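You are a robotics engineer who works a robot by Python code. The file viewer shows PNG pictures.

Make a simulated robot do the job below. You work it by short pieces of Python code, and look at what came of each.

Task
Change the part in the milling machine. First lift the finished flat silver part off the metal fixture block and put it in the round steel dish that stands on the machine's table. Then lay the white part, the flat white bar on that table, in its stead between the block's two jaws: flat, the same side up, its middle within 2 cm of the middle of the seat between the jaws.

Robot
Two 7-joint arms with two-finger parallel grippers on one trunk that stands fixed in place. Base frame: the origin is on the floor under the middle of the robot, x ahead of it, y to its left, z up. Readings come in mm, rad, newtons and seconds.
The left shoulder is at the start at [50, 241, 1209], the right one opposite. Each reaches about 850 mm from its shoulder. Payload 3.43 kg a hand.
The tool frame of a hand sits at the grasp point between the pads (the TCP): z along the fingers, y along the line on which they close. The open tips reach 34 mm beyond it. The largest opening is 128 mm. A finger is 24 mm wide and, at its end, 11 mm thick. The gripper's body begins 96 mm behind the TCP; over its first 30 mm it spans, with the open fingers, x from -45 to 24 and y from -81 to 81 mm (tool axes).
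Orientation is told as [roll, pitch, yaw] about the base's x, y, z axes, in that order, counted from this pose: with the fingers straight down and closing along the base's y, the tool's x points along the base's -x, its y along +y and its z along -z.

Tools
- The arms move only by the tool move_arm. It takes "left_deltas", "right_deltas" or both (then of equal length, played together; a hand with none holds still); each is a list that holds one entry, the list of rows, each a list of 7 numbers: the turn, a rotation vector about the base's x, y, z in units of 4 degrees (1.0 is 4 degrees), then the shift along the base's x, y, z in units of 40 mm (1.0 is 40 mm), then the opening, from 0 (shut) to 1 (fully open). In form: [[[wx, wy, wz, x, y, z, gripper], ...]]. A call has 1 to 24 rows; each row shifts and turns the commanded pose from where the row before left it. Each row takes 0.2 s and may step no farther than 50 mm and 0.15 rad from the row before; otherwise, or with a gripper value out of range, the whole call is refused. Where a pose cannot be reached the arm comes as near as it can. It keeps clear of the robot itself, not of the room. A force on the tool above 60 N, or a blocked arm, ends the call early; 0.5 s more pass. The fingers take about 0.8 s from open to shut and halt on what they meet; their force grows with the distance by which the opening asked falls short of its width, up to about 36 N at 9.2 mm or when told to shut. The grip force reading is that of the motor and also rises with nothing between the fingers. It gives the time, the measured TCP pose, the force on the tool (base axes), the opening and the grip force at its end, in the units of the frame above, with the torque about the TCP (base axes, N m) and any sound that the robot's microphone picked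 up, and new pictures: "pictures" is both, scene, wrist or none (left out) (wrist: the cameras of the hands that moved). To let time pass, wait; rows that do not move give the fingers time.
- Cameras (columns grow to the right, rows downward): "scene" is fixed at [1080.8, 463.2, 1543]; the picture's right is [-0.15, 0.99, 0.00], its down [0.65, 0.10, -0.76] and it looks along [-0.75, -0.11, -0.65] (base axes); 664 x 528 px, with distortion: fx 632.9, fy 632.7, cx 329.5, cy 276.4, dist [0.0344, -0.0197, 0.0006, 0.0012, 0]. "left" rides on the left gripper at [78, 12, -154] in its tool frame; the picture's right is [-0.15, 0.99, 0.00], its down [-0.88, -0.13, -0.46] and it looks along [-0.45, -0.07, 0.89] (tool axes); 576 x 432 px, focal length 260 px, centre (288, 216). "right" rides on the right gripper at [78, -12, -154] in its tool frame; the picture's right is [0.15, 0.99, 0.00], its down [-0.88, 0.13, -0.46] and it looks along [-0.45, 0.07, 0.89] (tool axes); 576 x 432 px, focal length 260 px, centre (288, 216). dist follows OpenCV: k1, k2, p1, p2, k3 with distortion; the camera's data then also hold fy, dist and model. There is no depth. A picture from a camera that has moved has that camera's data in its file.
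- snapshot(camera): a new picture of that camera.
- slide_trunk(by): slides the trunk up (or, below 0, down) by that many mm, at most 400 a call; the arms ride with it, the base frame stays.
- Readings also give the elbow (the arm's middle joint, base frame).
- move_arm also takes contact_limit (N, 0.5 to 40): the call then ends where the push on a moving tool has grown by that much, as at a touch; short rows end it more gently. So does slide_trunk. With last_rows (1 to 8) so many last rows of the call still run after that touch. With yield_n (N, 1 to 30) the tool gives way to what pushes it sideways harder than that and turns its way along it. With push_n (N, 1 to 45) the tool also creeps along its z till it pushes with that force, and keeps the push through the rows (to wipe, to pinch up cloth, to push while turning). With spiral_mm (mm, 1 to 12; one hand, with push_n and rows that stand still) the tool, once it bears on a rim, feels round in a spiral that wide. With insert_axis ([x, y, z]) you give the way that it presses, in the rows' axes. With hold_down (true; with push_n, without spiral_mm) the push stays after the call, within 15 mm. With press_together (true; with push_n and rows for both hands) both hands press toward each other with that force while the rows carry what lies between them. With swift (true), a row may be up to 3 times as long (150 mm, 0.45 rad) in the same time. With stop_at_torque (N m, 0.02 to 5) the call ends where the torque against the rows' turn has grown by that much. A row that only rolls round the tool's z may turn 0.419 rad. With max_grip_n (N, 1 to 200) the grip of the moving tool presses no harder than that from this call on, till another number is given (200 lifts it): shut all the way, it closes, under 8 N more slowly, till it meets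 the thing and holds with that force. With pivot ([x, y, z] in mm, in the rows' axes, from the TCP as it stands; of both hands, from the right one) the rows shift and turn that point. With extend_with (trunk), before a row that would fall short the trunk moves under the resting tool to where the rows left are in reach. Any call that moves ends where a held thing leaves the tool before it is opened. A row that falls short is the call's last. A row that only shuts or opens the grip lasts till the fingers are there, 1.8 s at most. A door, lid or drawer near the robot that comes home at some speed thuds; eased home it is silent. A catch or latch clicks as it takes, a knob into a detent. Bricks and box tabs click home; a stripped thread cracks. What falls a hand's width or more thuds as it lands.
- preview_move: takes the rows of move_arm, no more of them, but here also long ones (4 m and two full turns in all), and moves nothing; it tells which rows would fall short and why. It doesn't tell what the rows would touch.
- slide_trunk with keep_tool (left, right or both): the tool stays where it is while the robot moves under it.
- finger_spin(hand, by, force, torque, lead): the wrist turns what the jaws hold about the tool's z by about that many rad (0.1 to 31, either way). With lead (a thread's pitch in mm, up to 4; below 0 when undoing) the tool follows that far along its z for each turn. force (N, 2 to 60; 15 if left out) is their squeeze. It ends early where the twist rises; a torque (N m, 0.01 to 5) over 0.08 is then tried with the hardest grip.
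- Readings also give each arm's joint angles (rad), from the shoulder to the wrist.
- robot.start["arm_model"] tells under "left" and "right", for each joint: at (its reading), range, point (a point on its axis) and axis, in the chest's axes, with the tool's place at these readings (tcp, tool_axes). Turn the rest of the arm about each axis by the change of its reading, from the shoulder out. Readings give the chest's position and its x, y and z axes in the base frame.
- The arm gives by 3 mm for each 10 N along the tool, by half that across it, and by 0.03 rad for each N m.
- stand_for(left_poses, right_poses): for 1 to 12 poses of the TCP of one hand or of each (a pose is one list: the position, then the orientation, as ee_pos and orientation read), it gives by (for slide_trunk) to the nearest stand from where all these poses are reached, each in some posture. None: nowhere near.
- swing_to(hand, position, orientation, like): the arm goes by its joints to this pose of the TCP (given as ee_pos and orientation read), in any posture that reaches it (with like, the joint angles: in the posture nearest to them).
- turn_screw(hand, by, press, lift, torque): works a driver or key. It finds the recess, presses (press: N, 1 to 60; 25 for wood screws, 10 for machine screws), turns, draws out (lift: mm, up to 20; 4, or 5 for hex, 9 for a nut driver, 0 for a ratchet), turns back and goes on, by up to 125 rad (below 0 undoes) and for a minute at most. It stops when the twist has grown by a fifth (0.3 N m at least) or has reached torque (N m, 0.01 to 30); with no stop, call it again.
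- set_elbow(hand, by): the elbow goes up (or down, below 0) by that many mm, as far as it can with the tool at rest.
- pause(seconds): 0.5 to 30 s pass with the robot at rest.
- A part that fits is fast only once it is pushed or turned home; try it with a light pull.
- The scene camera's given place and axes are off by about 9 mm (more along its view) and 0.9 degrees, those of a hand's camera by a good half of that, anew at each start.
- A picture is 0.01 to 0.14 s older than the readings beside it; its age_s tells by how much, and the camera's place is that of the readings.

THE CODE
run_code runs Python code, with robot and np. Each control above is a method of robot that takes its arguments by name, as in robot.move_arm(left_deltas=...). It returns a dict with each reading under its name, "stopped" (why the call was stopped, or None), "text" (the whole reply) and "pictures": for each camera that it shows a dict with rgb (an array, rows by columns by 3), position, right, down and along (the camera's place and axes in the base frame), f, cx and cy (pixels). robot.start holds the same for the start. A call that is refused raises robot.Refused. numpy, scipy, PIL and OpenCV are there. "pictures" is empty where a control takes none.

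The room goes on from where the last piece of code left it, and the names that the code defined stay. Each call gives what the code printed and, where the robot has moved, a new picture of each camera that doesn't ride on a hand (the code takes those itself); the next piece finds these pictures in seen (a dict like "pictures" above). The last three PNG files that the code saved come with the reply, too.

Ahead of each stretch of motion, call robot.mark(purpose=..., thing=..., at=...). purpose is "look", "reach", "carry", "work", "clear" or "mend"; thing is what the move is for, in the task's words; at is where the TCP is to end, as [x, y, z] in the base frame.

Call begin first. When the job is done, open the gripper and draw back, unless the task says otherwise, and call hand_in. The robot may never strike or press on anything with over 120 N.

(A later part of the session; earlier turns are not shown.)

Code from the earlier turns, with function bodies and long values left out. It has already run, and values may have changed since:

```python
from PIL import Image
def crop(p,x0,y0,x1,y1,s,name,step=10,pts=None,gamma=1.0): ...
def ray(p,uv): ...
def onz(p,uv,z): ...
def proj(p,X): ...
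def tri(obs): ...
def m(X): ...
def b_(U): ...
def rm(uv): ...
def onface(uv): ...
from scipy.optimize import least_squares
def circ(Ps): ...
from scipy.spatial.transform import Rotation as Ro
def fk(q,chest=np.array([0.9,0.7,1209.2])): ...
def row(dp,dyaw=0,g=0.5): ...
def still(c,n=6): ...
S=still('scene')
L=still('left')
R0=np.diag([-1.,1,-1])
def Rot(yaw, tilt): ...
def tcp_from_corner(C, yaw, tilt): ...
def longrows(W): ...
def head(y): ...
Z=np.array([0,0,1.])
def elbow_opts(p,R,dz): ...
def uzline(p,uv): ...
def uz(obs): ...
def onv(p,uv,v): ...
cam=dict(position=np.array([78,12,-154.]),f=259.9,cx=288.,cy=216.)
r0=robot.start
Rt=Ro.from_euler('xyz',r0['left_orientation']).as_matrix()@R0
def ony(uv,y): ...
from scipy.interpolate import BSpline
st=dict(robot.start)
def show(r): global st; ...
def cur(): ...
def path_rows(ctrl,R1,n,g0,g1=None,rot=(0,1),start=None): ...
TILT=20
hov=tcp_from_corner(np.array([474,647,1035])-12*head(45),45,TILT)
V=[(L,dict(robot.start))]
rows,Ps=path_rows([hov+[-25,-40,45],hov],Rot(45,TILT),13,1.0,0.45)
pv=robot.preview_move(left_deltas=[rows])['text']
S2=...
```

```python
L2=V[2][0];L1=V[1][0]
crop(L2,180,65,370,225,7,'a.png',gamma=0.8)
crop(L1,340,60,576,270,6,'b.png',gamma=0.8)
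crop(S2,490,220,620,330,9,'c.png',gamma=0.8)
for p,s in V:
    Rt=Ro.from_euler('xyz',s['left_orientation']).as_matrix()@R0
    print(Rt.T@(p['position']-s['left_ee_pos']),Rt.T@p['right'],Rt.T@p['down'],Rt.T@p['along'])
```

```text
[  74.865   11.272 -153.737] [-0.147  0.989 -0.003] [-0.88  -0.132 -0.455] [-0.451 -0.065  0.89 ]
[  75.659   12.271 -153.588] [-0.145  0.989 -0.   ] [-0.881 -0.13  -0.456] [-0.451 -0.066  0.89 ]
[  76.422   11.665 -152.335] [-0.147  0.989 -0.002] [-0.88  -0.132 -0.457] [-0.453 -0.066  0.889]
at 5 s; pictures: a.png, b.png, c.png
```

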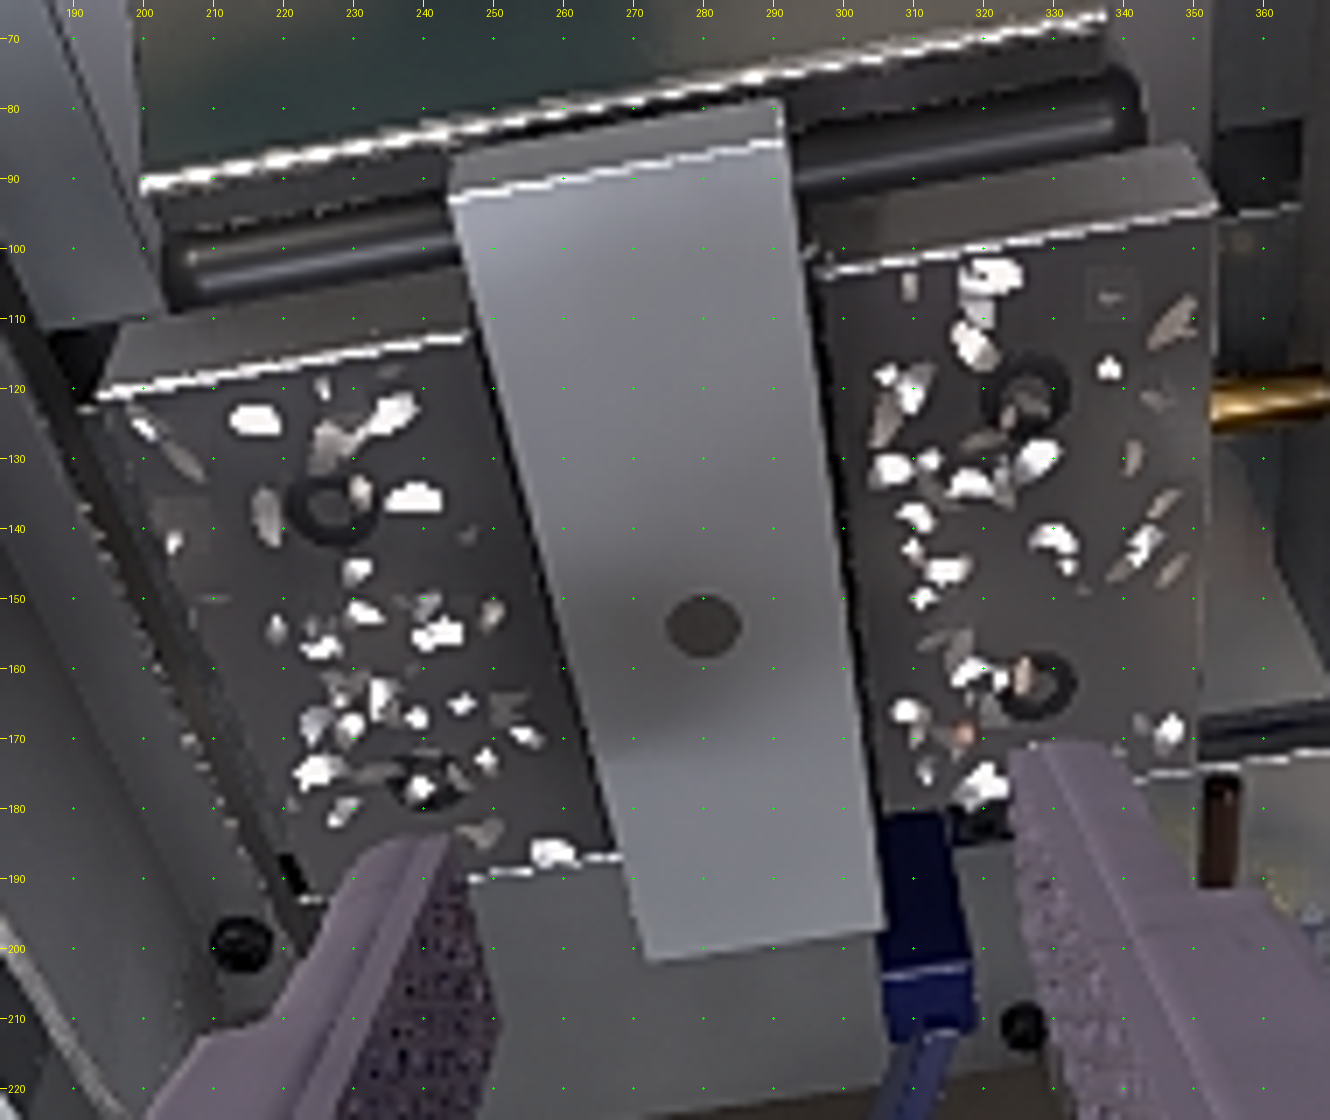

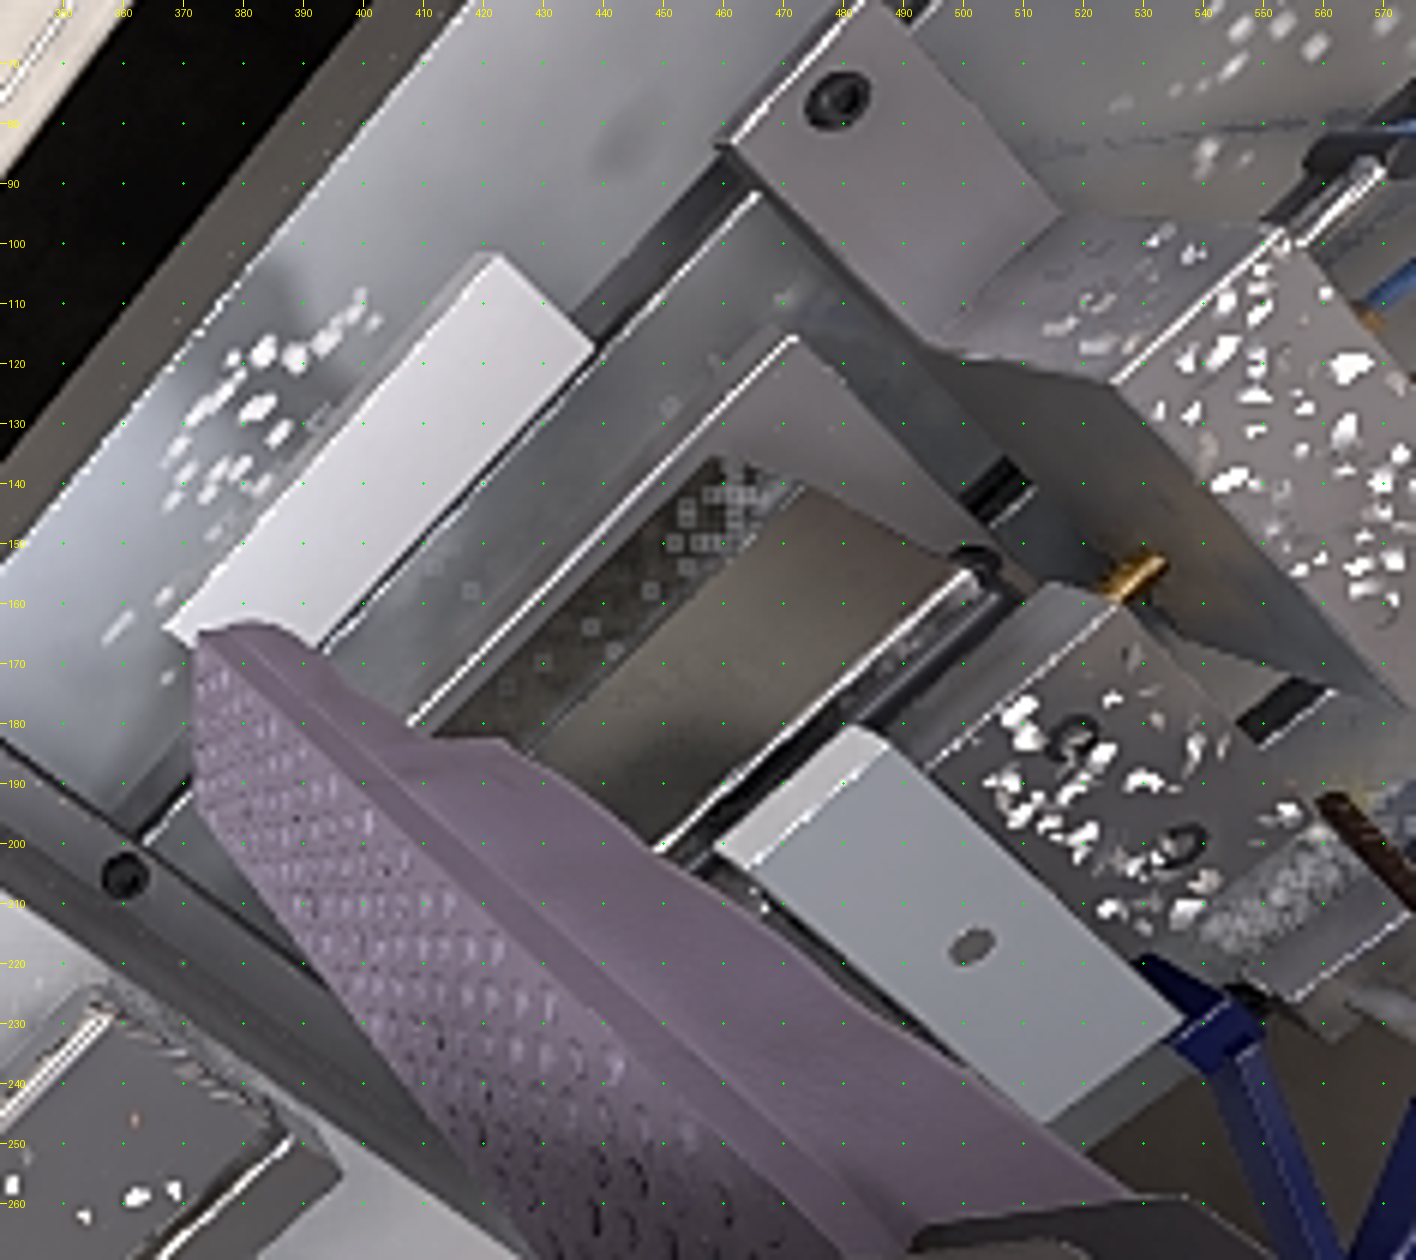

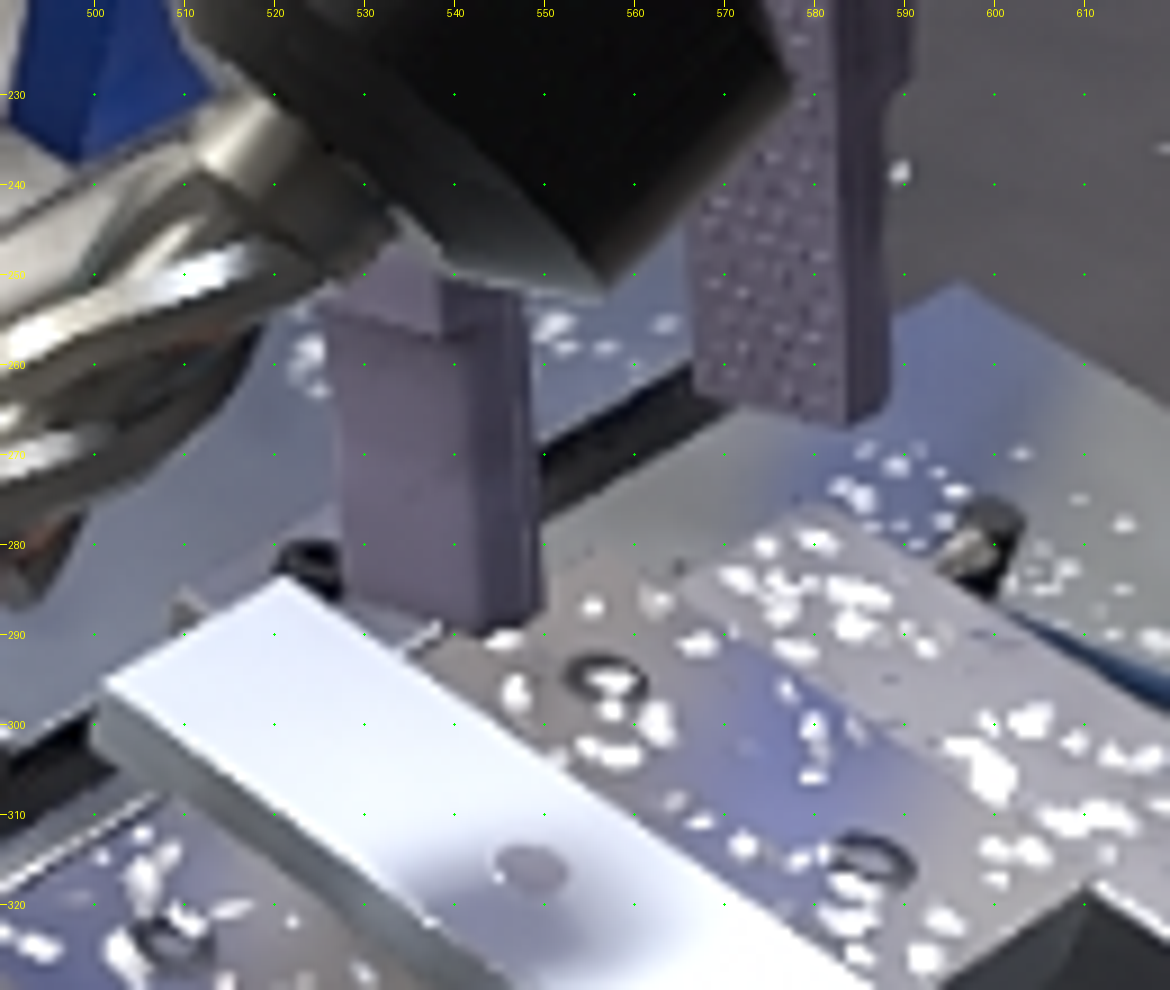

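```python
def toolpose(s): return np.array(s['left_ee_pos'],float),Ro.from_euler('xyz',s['left_orientation']).as_matrix()@R0
CP=np.array([75.7,11.7,-153.2]); CR=Ro.from_matrix(np.array([[-0.1463,0.989,-0.0015],[-0.8803,-0.1313,-0.456],[-0.4517,-0.0657,0.8897]]).T).as_matrix()
SR=Ro.from_matrix(np.array([S['right'],S['down'],S['along']]).T).as_matrix()
def mk(base,pos,Rm):
    d={k:v for k,v in base.items()}; d.update(position=pos,right=Rm[:,0],down=Rm[:,1],along=Rm[:,2]); return d
OBS={
'fNL':{'S':(521,283.5),0:(450,164.5),1:(487.5,184),2:(291.5,84.7)},
'fNR':{'S':(501,295.5),0:(432,181.7),1:(464.5,204.5),2:(243.5,93.2)},
'fFL':{'S':(600.3,338.7),0:(493.5,204),1:(537,229.5),2:(305.7,197.2)},
'fFR':{'S':(579,353.3),0:(475,219),2:(272,201.8)},
'hole':{'S':(548.4,316),0:(463,193.4),1:(501.4,217.2),2:(280,154)},
'fNLb':{0:(445.5,162),1:(482,180.3),2:(290.7,78.3)},
'fNRb':{'S':(499.5,302),0:(427.7,179.5),1:(458.7,201.3),2:(243.8,86.7)},
'Lb1':{'S':(556.8,294.8),0:(476,164.3),1:(518.3,182.7),2:(326.3,121)},
'Lb2':{'S':(586.4,315.3),0:(491.5,179.4),1:(536.2,200.3),2:(327.3,162.5)},
'Rb1':{'S':(508.7,323.6),2:(227,137)},
'Rb2':{'S':(538,347),2:(240.5,176)},
'LjNo':{0:(480,146),1:(526.5,159.5),2:(353.3,94)},
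'LjNi':{0:(455.5,168.5),1:(494,187.7),2:(296,103.7)},
'LjFo':{'S':(610.5,318),2:(350.7,174.7)},
'RjNo':{'S':(483,324.3),2:(192.5,121.3)},
'RjNi':{'S':(508,307.7),2:(246.5,112.5)},
'RjFi':{'S':(564.3,348.7),2:(266.5,187)},
'RjFo':{'S':(537.7,366.2),2:(222,193.3)},
'barA':{'S':(472.5,287.3),0:(400,98.7),1:(422.3,102.3)},
'barB':{'S':(490.7,300.7),0:(413.7,112),1:(438.5,117.3)},
'barC':{'S':(414.5,319.5),0:(355,151.7),1:(367,164)},
'barD':{0:(368,162.7),'S':(432,335)},
'dish':{'S':(226,433.5),0:(269.7,259)},
'viseK':{'S':(345,292.7),0:(304,162.7)},
'viseK2':{'S':(273.7,328.5),0:(268,209)},
'viseC':{'S':(293,325.3),0:(285.5,226.3)},
'viseC2':{'S':(337,303.7),0:(307.5,199.7)},
'viseC3':{'S':(363,289.3),0:(323,181.5)},
'viseJ':{'S':(431.5,337),0:(378.5,227),1:(396.7,255),2:(104,109.5)},
'viseF':{'S':(512,406),0:(422.3,260.3),2:(175.5,212)},
}
# (camera, view, tool point, pixel)
TO=[('L',0,(11.5,64,33.5),(372.3,164.7)),('L',0,(-11.5,64,33.5),(372,194)),('L',0,(11.5,-64,33.5),(199.3,190.7)),('L',0,(-11.5,-64,33.5),(207.7,217.7)),
('L',2,(11.5,28.9,33.5),(323.5,171.7)),('L',2,(11.5,-28.9,33.5),(244,183.7)),('L',2,(-11.5,-28.9,33.5),(251.3,211)),
('S',2,(11.5,28.9,33.5),(566.7,263)),('S',2,(-11.5,28.9,33.5),(583.3,267.3)),('S',2,(-11.5,-28.9,33.5),(550,287))]
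def ba(verbose=True):
    names=list(OBS);nv=len(V)
    X0=[tri([((S if k=='S' else V[k][0]),uv) for k,uv in OBS[n].items()])[0] for n in names]
    def build(x):
        cp=CP+x[:3];cr=CR@Ro.from_rotvec(x[3:6]).as_matrix()
        C={'S':mk(S,S['position']+x[6:9],SR@Ro.from_rotvec(x[9:12]).as_matrix()),'tool':mk(L,cp,cr)};TP={}
        for i,(p,s) in enumerate(V):
            t,Rm=toolpose(s);e=x[12+6*i:18+6*i]
            Rc=Ro.from_matrix(np.array([p['right'],p['down'],p['along']]).T).as_matrix()@CR.T
            Rm=Ro.from_matrix([Rm,Rc]).mean().as_matrix(); t=0.5*(t+p['position']-Rc@CP)
            t=t+e[:3];Rm=Ro.from_rotvec(e[3:]).as_matrix()@Rm;TP[i]=(t,Rm)
            C[i]=mk(p,t+Rm@cp,Rm@cr)
        return C,TP,x[12+6*nv:].reshape(-1,3)
    def f(x):
        C,TP,X=build(x);r=[x[:3]/3.5,x[3:6]/0.007,x[6:9]/8,x[9:12]/0.012]
        for i in range(nv): r+=[x[12+6*i:15+6*i]/0.5,x[15+6*i:18+6*i]/0.001]
        for n,Xi in zip(names,X):
            for k,uv in OBS[n].items(): r.append((proj(C[k],Xi)-uv)/0.4)
        for c,i,tp,uv in TO:
            r.append(((proj(C['tool'],tp) if c=='L' else proj(C['S'],TP[i][0]+TP[i][1]@np.array(tp)))-uv)/0.6)
        return np.concatenate(r)
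    s=least_squares(f,np.r_[np.zeros(12+6*nv),np.ravel(X0)],loss='soft_l1',x_scale='jac')
    C,TP,X=build(s.x)
    if verbose:
        print('cost',s.cost,'cam',s.x[:12])
        for n,Xi in zip(names,X): print(n,m(Xi).round(1),[round(float(np.linalg.norm(proj(C[k],Xi)-uv)),1) for k,uv in OBS[n].items()])
        print((s.fun[-2*len(TO):]*0.6).round(1))
    return C,TP,dict(zip(names,X))
C,TP,X=ba()
```

```text
cost 42.19374985303444 cam [ -2.659   0.321   4.366  -0.003  -0.      0.006  -9.087   0.029 -16.822
  -0.008   0.002  -0.008]
fNL [737.7 136.2 976.9] [0.2, 0.1, 0.5, 0.4]
fNR [738.   99.  976.5] [0.6, 0.5, 0.5, 0.1]
fFL [857.4 136.4 976.4] [0.3, 0.1, 0.0, 0.4]
fFR [857.2  98.5 975.5] [0.3, 0.5, 0.0]
hole [797.2 117.6 976.6] [0.1, 0.2, 0.2, 0.1]
fNLb [737.4 136.7 964.7] [0.5, 0.2, 0.1]
fNRb [737.6  98.6 964.6] [0.1, 0.5, 0.5, 0.1]
Lb1 [775.1 162.6 970.9] [0.1, 0.5, 0.3, 0.2]
Lb2 [820.1 162.5 970. ] [0.4, 0.2, 0.2, 0.4]
Rb1 [774.7  73.3 970.7] [0.2, 0.1]
Rb2 [820.4  72.7 969.6] [0.0, 0.0]
LjNo [755.5 185.5 970.8] [0.5, 1.0, 0.1]
LjNi [755.6 138.5 970.2] [0.2, 0.4, 0.2]
LjFo [840.5 186.  968.9] [1.1, 0.5]
RjNo [756.3  48.6 968.8] [0.3, 0.2]
RjNi [755.9  96.  970.2] [1.7, 0.3]
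RjFi [840.1  95.9 969.5] [0.0, 0.0]
RjFo [839.4  47.3 970.2] [1.2, 0.5]
barA [634.9 175.1 873.8] [0.1, 0.4, 0.5]
barB [671.9 175.2 873.9] [0.2, 0.2, 0.3]
barC [634.7  56.6 873.1] [0.1, 0.2, 0.3]
barD [672.   56.2 872.8] [0.2, 0.2]
dish [ 646.2 -260.2  871.9] [0.1, 0.2]
viseK [559.5 -14.  907.6] [0.1, 0.1]
viseK2 [ 559.3 -134.9  906.4] [0.0, 0.0]
viseC [ 600.4 -129.5  943.6] [0.0, 0.0]
viseC2 [600.4 -59.3 942.7] [0.0, 0.1]
viseC3 [599.9 -14.5 944.6] [0.2, 0.2]
viseJ [734.5 -17.3 967.8] [0.2, 0.4, 0.4, 0.6]
viseF [859.6 -16.5 966.9] [0.5, 1.9, 0.3]
[-0.7  0.1 -0.3  0.2  0.  -0.2  0.5 -0.4 -0.7  0.4  1.  -0.   0.4  0.2
 -0.7 -0.1 -0.6  0.1  0.3 -0.5]
at 5 s; pictures: none, as the robot has not moved
```

```python
def go(ctrl,R1,n,g0,g1=None,rot=(0,1),**kw):
    rows,Ps=path_rows(ctrl,R1,n,g0,g1,rot)
    pv=robot.preview_move(left_deltas=[rows])['text']
    if not pv.startswith('every'): print('NOT MOVED',pv); return False
    show(robot.move_arm(left_deltas=[rows],**kw)); print('  corner uvz',corner()); return st['stopped'] is None
def corner():
    t,Rm=toolpose(st); return m(t+Rm@np.array([12,0,34.])).round(1)
gp=tcp_from_corner(b_([792.5,117.5,971]),45,TILT)
robot.mark(purpose='reach',thing='finished flat silver part',at=list(map(float,gp)))
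go([gp+7*Z],Rot(45,TILT),6,0.45)
V.append((still('left'),st)); S3=still('scene')
crop(V[-1][0],170,90,390,260,6,'a.png',gamma=0.8)
crop(S3,480,260,620,370,9,'c.png',gamma=0.8)
```

```text
stop None t 6.4 pos [476.2, 647.2, 1016.3] ori [  0.   -20.23  45.15] F [0.0, 0.6, 0.3] M [0.01, 0.02, 0.01] open 57.9 grip 0.1
  q [-0.408, 2.084, 0.175, 1.234, 1.902, -1.192, 0.628] elbow uvz [ 450.  267. 1256.] chest [-0.8, -1.6, 1118.2]
   ["left joints allow a turn about the tool's z of: [3.665, -2.793]"]
  corner uvz [794.9 120.9 980.2]
at 6 s; pictures: scene, a.png, c.png
```

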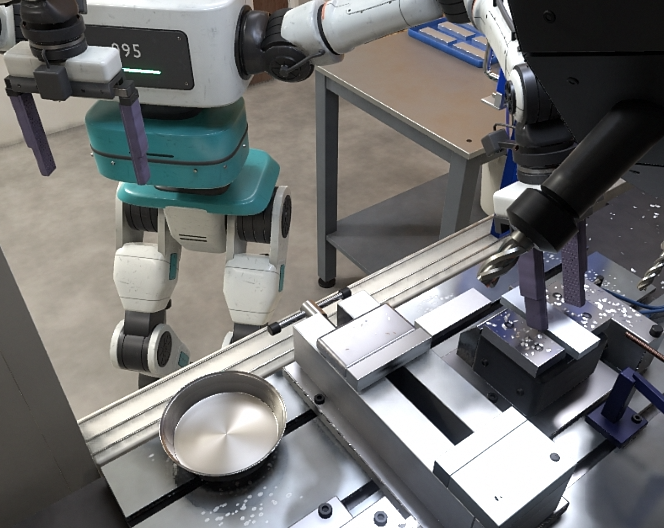

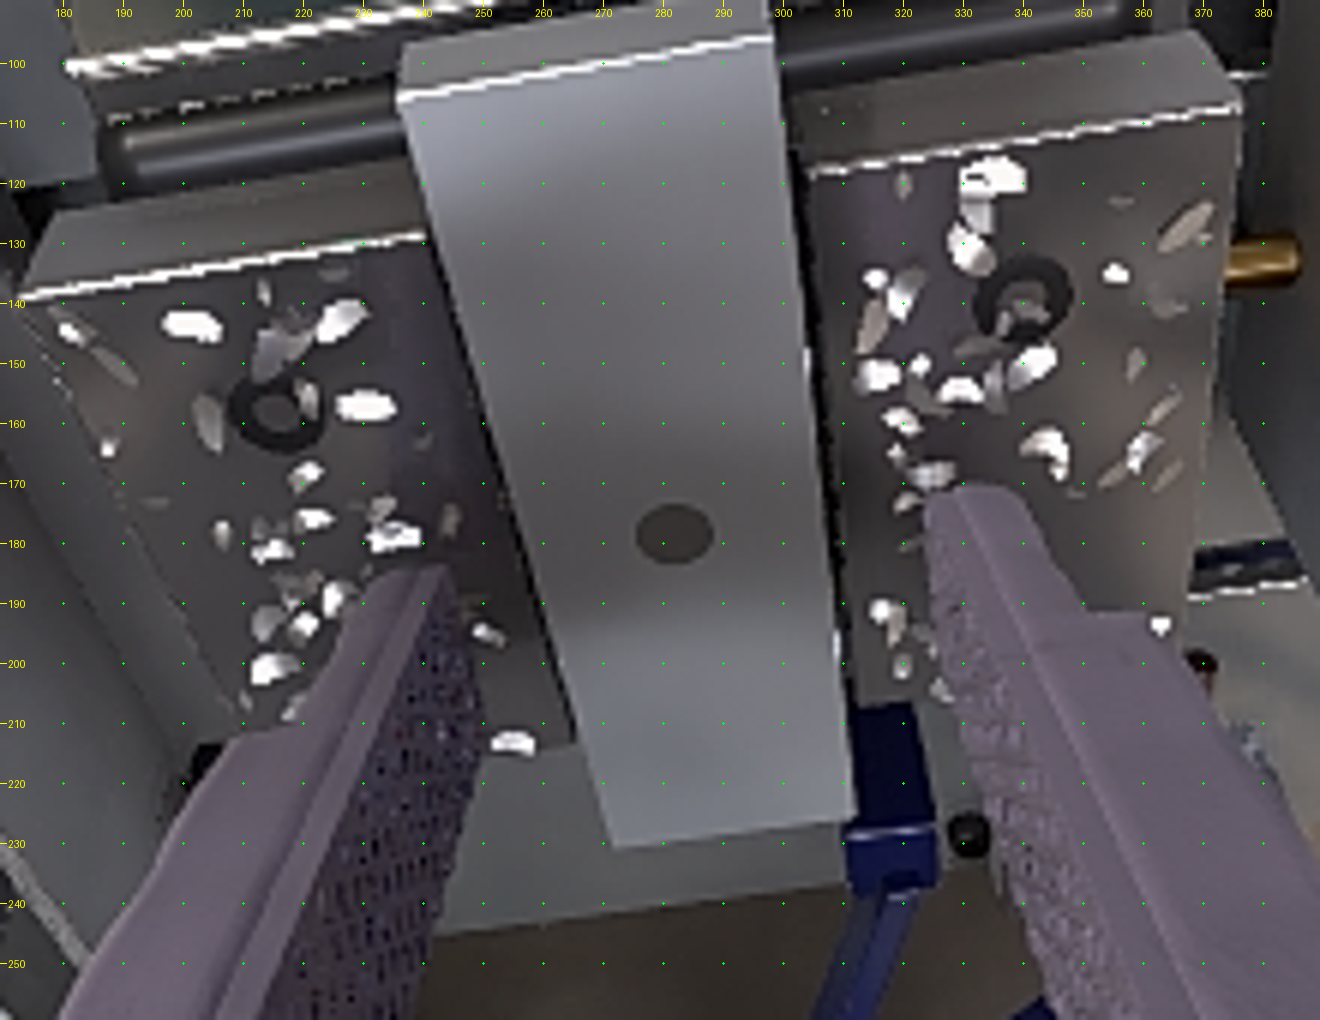

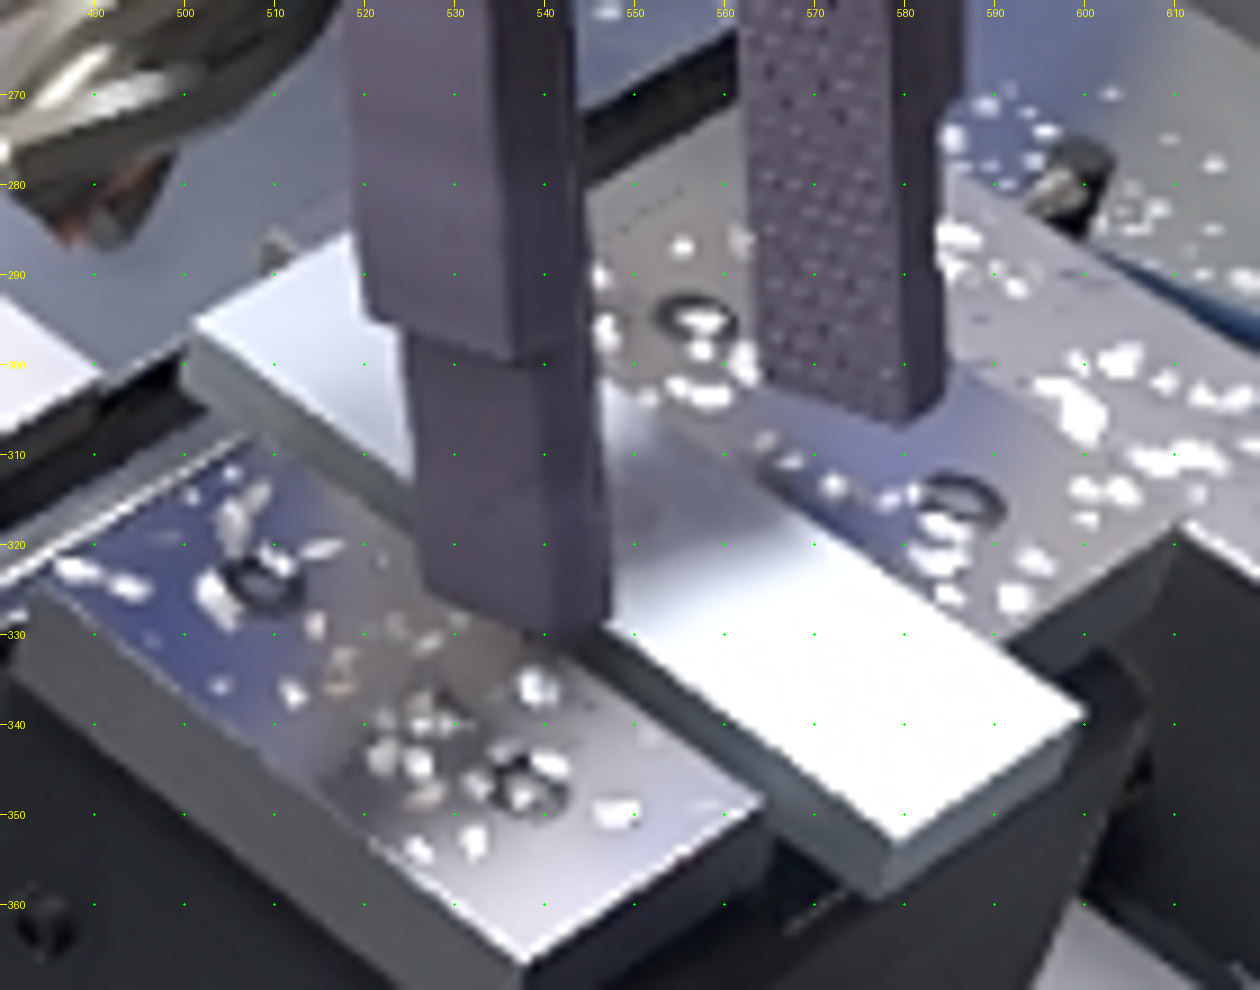

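```python
for p,s in V:
    t,Rt=toolpose(s); print(p['position'],s['left_ee_pos'],Rt.T@(p['position']-t), fk(s['left_joint angles'],np.array([0,0,1208.7-(90 if s['t']>0 else 0)]))[0])
for k,uv in {'fNL':(298.3,95.5),'fNR':(235.3,106),'fFL':(312,225.5),'fFR':(271.7,230.7),'hole':(281.8,178.4),'fNRb':(236.7,96.7),'Lb1':(340,139.5),'Rb1':(215.5,158),'LjNo':(376.5,107),'LjNi':(304,118.5),'RjNo':(171.5,139.3),'RjNi':(240.3,128.5),'RjFi':(265,213.3),'LjFo':(367,198)}.items(): OBS[k][3]=uv
TO+=[('S',3,(11.5,28.9,33.5),(564.3,302.7)),('S',3,(-11.5,28.9,33.5),(579.5,307)),('S',3,(-11.5,-28.9,33.5),(547.7,327.5))]
C,TP,X=ba()
for i in TP: print(i,TP[i][0],m(TP[i][0]+TP[i][1]@np.array([12,0,34.])))
print(m(gp+7*Z),m(TP[3][0]))
```

```text
[ 265.1  374.4 1394.2] [339.8, 362.9, 1240.4] [  74.865   11.272 -153.737] [ 340.136  362.849 1240.488]
[ 263.9  374.4 1304.7] [339.7, 361.9, 1151.2] [  75.659   12.271 -153.588] [ 340.67   362.277 1150.935]
[ 370.   558.  1187.4] [465.7, 637.0, 1070.0] [  76.422   11.665 -152.335] [ 465.957  638.14  1069.218]
[ 380.3  565.9 1132.6] [476.2, 647.2, 1016.3] [  77.341   10.65  -152.437] [ 476.508  646.403 1015.572]
cost 51.902037631205765 cam [ -2.546   0.319   3.986  -0.002   0.      0.005  -9.118   1.559 -16.82
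  -0.007   0.001  -0.007]
fNL [737.8 136.8 976.8] [0.4, 0.1, 0.7, 0.2, 0.3]
fNR [738.   99.3 976.5] [0.6, 0.6, 0.4, 0.1, 0.1]
fFL [857.3 136.8 976.1] [0.3, 0.2, 0.1, 0.2, 0.3]
fFR [857.3  99.  975.5] [0.4, 0.4, 0.0, 0.1]
hole [797.2 118.  976.5] [0.1, 0.2, 0.2, 0.1, 0.1]
fNLb [737.4 137.1 964.5] [0.5, 0.3, 0.1]
fNRb [737.6  99.1 964.4] [0.0, 0.5, 0.5, 0.2, 0.2]
Lb1 [775.  162.9 970.8] [0.1, 0.6, 0.2, 0.3, 0.3]
Lb2 [820.1 163.  969.9] [0.3, 0.2, 0.2, 0.4]
Rb1 [774.7  73.6 970.8] [0.1, 0.2, 0.1]
Rb2 [820.4  73.1 969.5] [0.0, 0.0]
LjNo [755.8 186.  970.3] [0.5, 1.1, 0.2, 0.2]
LjNi [756.  139.2 969.6] [0.3, 0.2, 0.5, 0.3]
LjFo [839.7 187.3 967.6] [0.8, 1.7, 0.4]
RjNo [756.3  49.  968.9] [0.4, 0.1, 0.1]
RjNi [755.9  96.7 970. ] [1.9, 0.3, 0.3]
RjFi [840.   96.3 969.2] [0.1, 0.2, 0.3]
RjFo [839.5  47.7 970.2] [1.2, 0.5]
barA [634.6 175.4 873.7] [0.1, 0.4, 0.5]
barB [671.7 175.6 873.8] [0.2, 0.3, 0.3]
barC [634.5  56.9 873.1] [0.1, 0.2, 0.3]
barD [671.9  56.5 872.8] [0.2, 0.1]
dish [ 646.2 -260.   872.1] [0.1, 0.2]
viseK [559.4 -13.7 907.8] [0.1, 0.1]
viseK2 [ 559.2 -134.7  906.7] [0.0, 0.0]
viseC [ 600.4 -129.2  943.8] [0.0, 0.1]
viseC2 [600.4 -59.  942.9] [0.1, 0.1]
viseC3 [599.9 -14.2 944.7] [0.1, 0.2]
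viseJ [734.5 -16.9 967.9] [0.2, 0.4, 0.4, 0.6]
viseF [859.7 -16.1 967. ] [0.5, 1.9, 0.3]
[-0.9  0.3 -0.4  0.3  0.2 -0.3  0.7 -0.5 -0.8  0.5  1.1 -0.   0.5  0.1
 -0.6 -0.1 -0.5  0.2  0.4 -0.4 -1.1 -0.6 -0.2  0.3  0.5 -0.3]
0 [ 340.177  362.753 1240.574] [ 488.515   24.471 1206.59 ]
1 [ 339.781  362.462 1151.349] [ 488.069   24.483 1117.34 ]
2 [ 465.307  637.081 1069.418] [ 779.77   121.508 1033.363]
3 [ 476.225  645.361 1015.763] [793.528 119.57  979.71 ]
[ 792.148  117.5   1014.054] [ 793.081  119.597 1015.763]
at 6 s; pictures: none, as the robot has not moved
```

```python
def urow(d,g,w=(0,0,0)): return [*[float(x)/4 for x in w],*map(float,b_(d)/40),float(g)]
rows=[urow([-0.4,-0.6,-2],0.41),urow([-0.4,-0.6,-2.5],0.38),urow([-0.2,-0.4,-2],0.38)]+[urow([0,0,-0.8],0.38)]*8
show(robot.move_arm(left_deltas=[rows],contact_limit=2.5));print(corner())
Lc=still('left');S3=still('scene')
crop(Lc,170,90,390,260,6,'a.png',gamma=0.8)
crop(S3,480,260,620,370,9,'c.png',gamma=0.8)
```

```text
stop stopped in row 9 (left hand): the force on the tool changed by as much as was asked; the commanded pose now lies on the row's line, as far along as the tool got t 8.6 pos [478.0, 644.4, 1006.7] ori [  0.   -20.11  45.15] F [-0.7, 0.5, 0.7] M [-0.04, -0.02, 0.02] open 48.8 grip 0.1
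  q [-0.419, 2.077, 0.173, 1.251, 1.894, -1.171, 0.644] elbow uvz [ 457.  268. 1250.] chest [-0.8, -1.6, 1118.1]
   ["left joints allow a turn about the tool's z of: [3.665, -2.443]", "stopped in row 9 (left hand): the force on the tool changed by as much as was asked; the commanded pose now lies on the row's line, as far along as the tool got"]
[794.1 117.7 970.6]
at 9 s; pictures: scene, a.png, c.png
```

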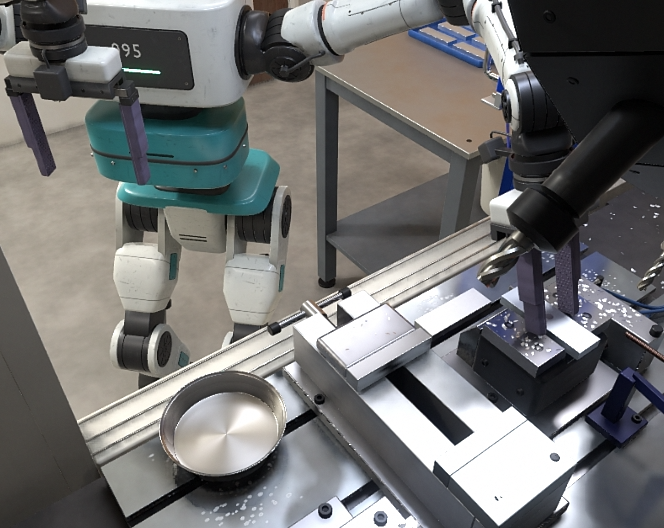

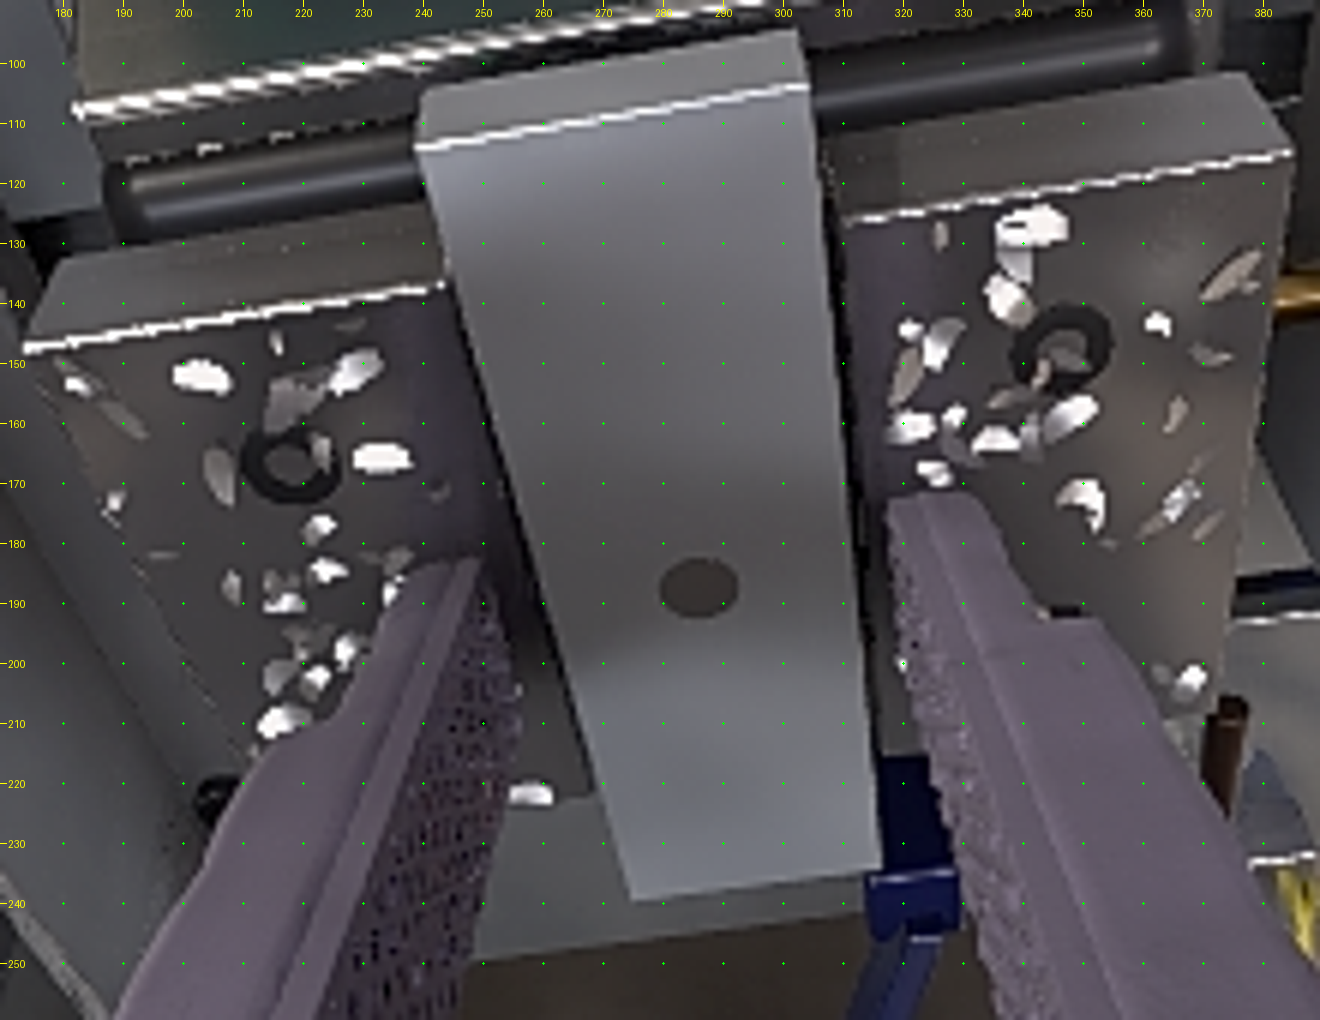

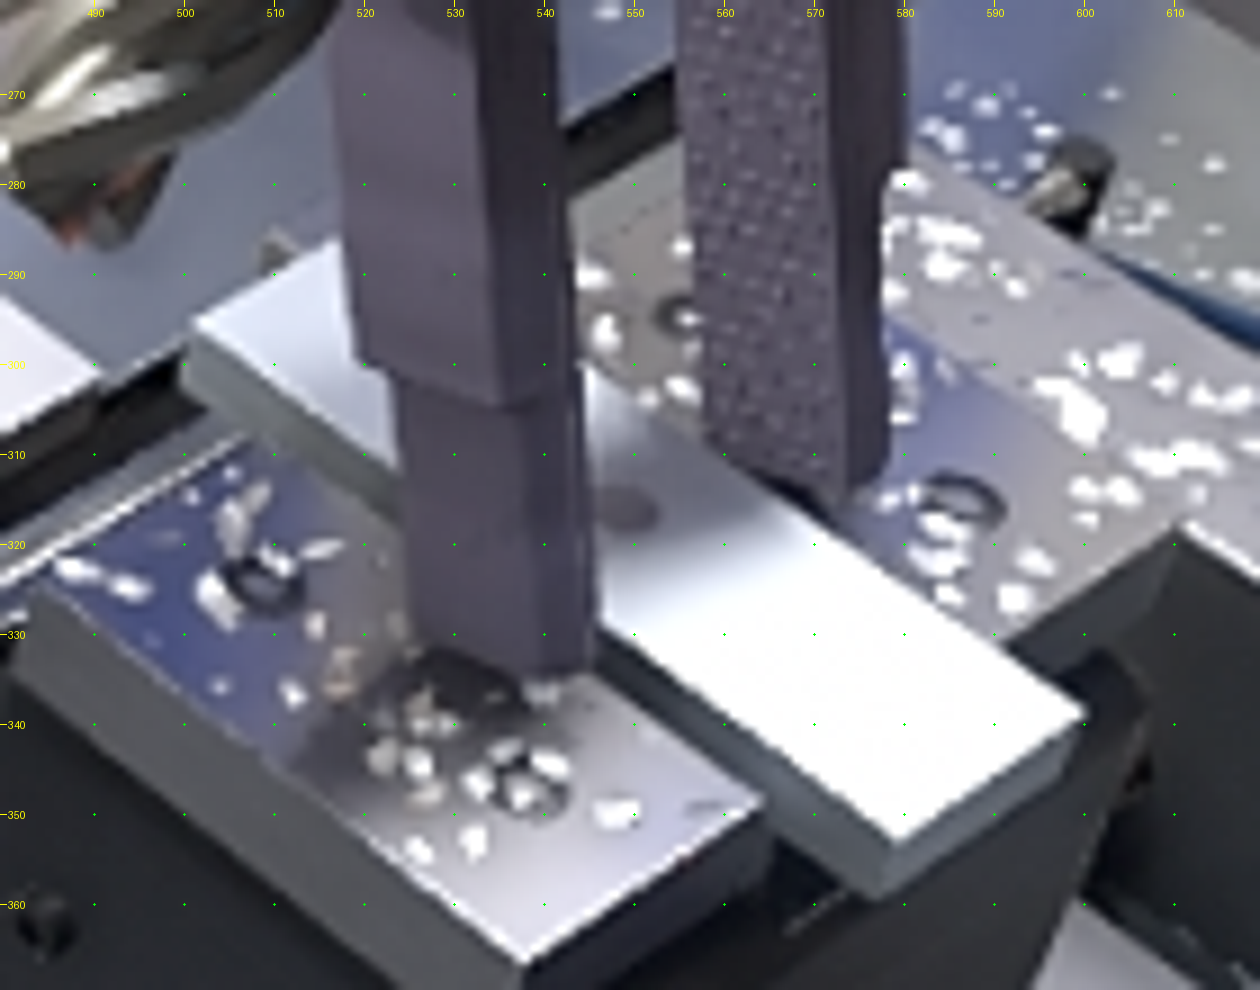

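```python
show(robot.move_arm(left_deltas=[[urow([0,0.3,0.3],0.3),urow([0,0,0],0)]],max_grip_n=30));print(corner())
Lg=still('left');sg=st
if 32<st['left_opening']<39:
    dishp=tcp_from_corner(b_([646,-260,878])-4*head(-25),-25,TILT)
    robot.mark(purpose='carry',thing='finished flat silver part',at=list(map(float,dishp)))
    show(robot.move_arm(left_deltas=[[urow([0,0,d],0) for d in (2,5,10,12,6)]]));print(corner())
Lc=still('left');S3=still('scene')
crop(Lg,170,90,390,260,6,'a.png',gamma=0.8)
crop(Lc,170,90,390,260,6,'b.png',gamma=0.8)
crop(S3,470,240,630,390,8,'c.png',gamma=0.8)
```

```text
stop None t 9.6 pos [477.9, 644.9, 1006.0] ori [  0.   -20.11  45.15] F [1.2, 0.4, 0.4] M [-0.01, 0.02, 0.0] open 37.5 grip 28.1
  q [-0.419, 2.077, 0.173, 1.25, 1.894, -1.173, 0.642] elbow uvz [ 453.  268. 1253.] chest [-0.8, -1.6, 1118.1]
   ["left joints allow a turn about the tool's z of: [3.665, -2.443]"]
[794.4 118.1 969.9]
stop None t 11.0 pos [478.7, 642.2, 1039.6] ori [  0.   -20.11  45.15] F [0.0, 0.3, -2.1] M [0.0, 0.01, 0.01] open 37.5 grip 28.0
  q [-0.401, 2.114, 0.202, 1.199, 1.925, -1.243, 0.611] elbow uvz [ 448.  263. 1263.] chest [-0.7, -1.5, 1118.1]
   ["left joints allow a turn about the tool's z of: [3.665, -2.793]"]
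[ 793.   115.6 1003.5]
at 11 s; pictures: scene, a.png, b.png, c.png
```

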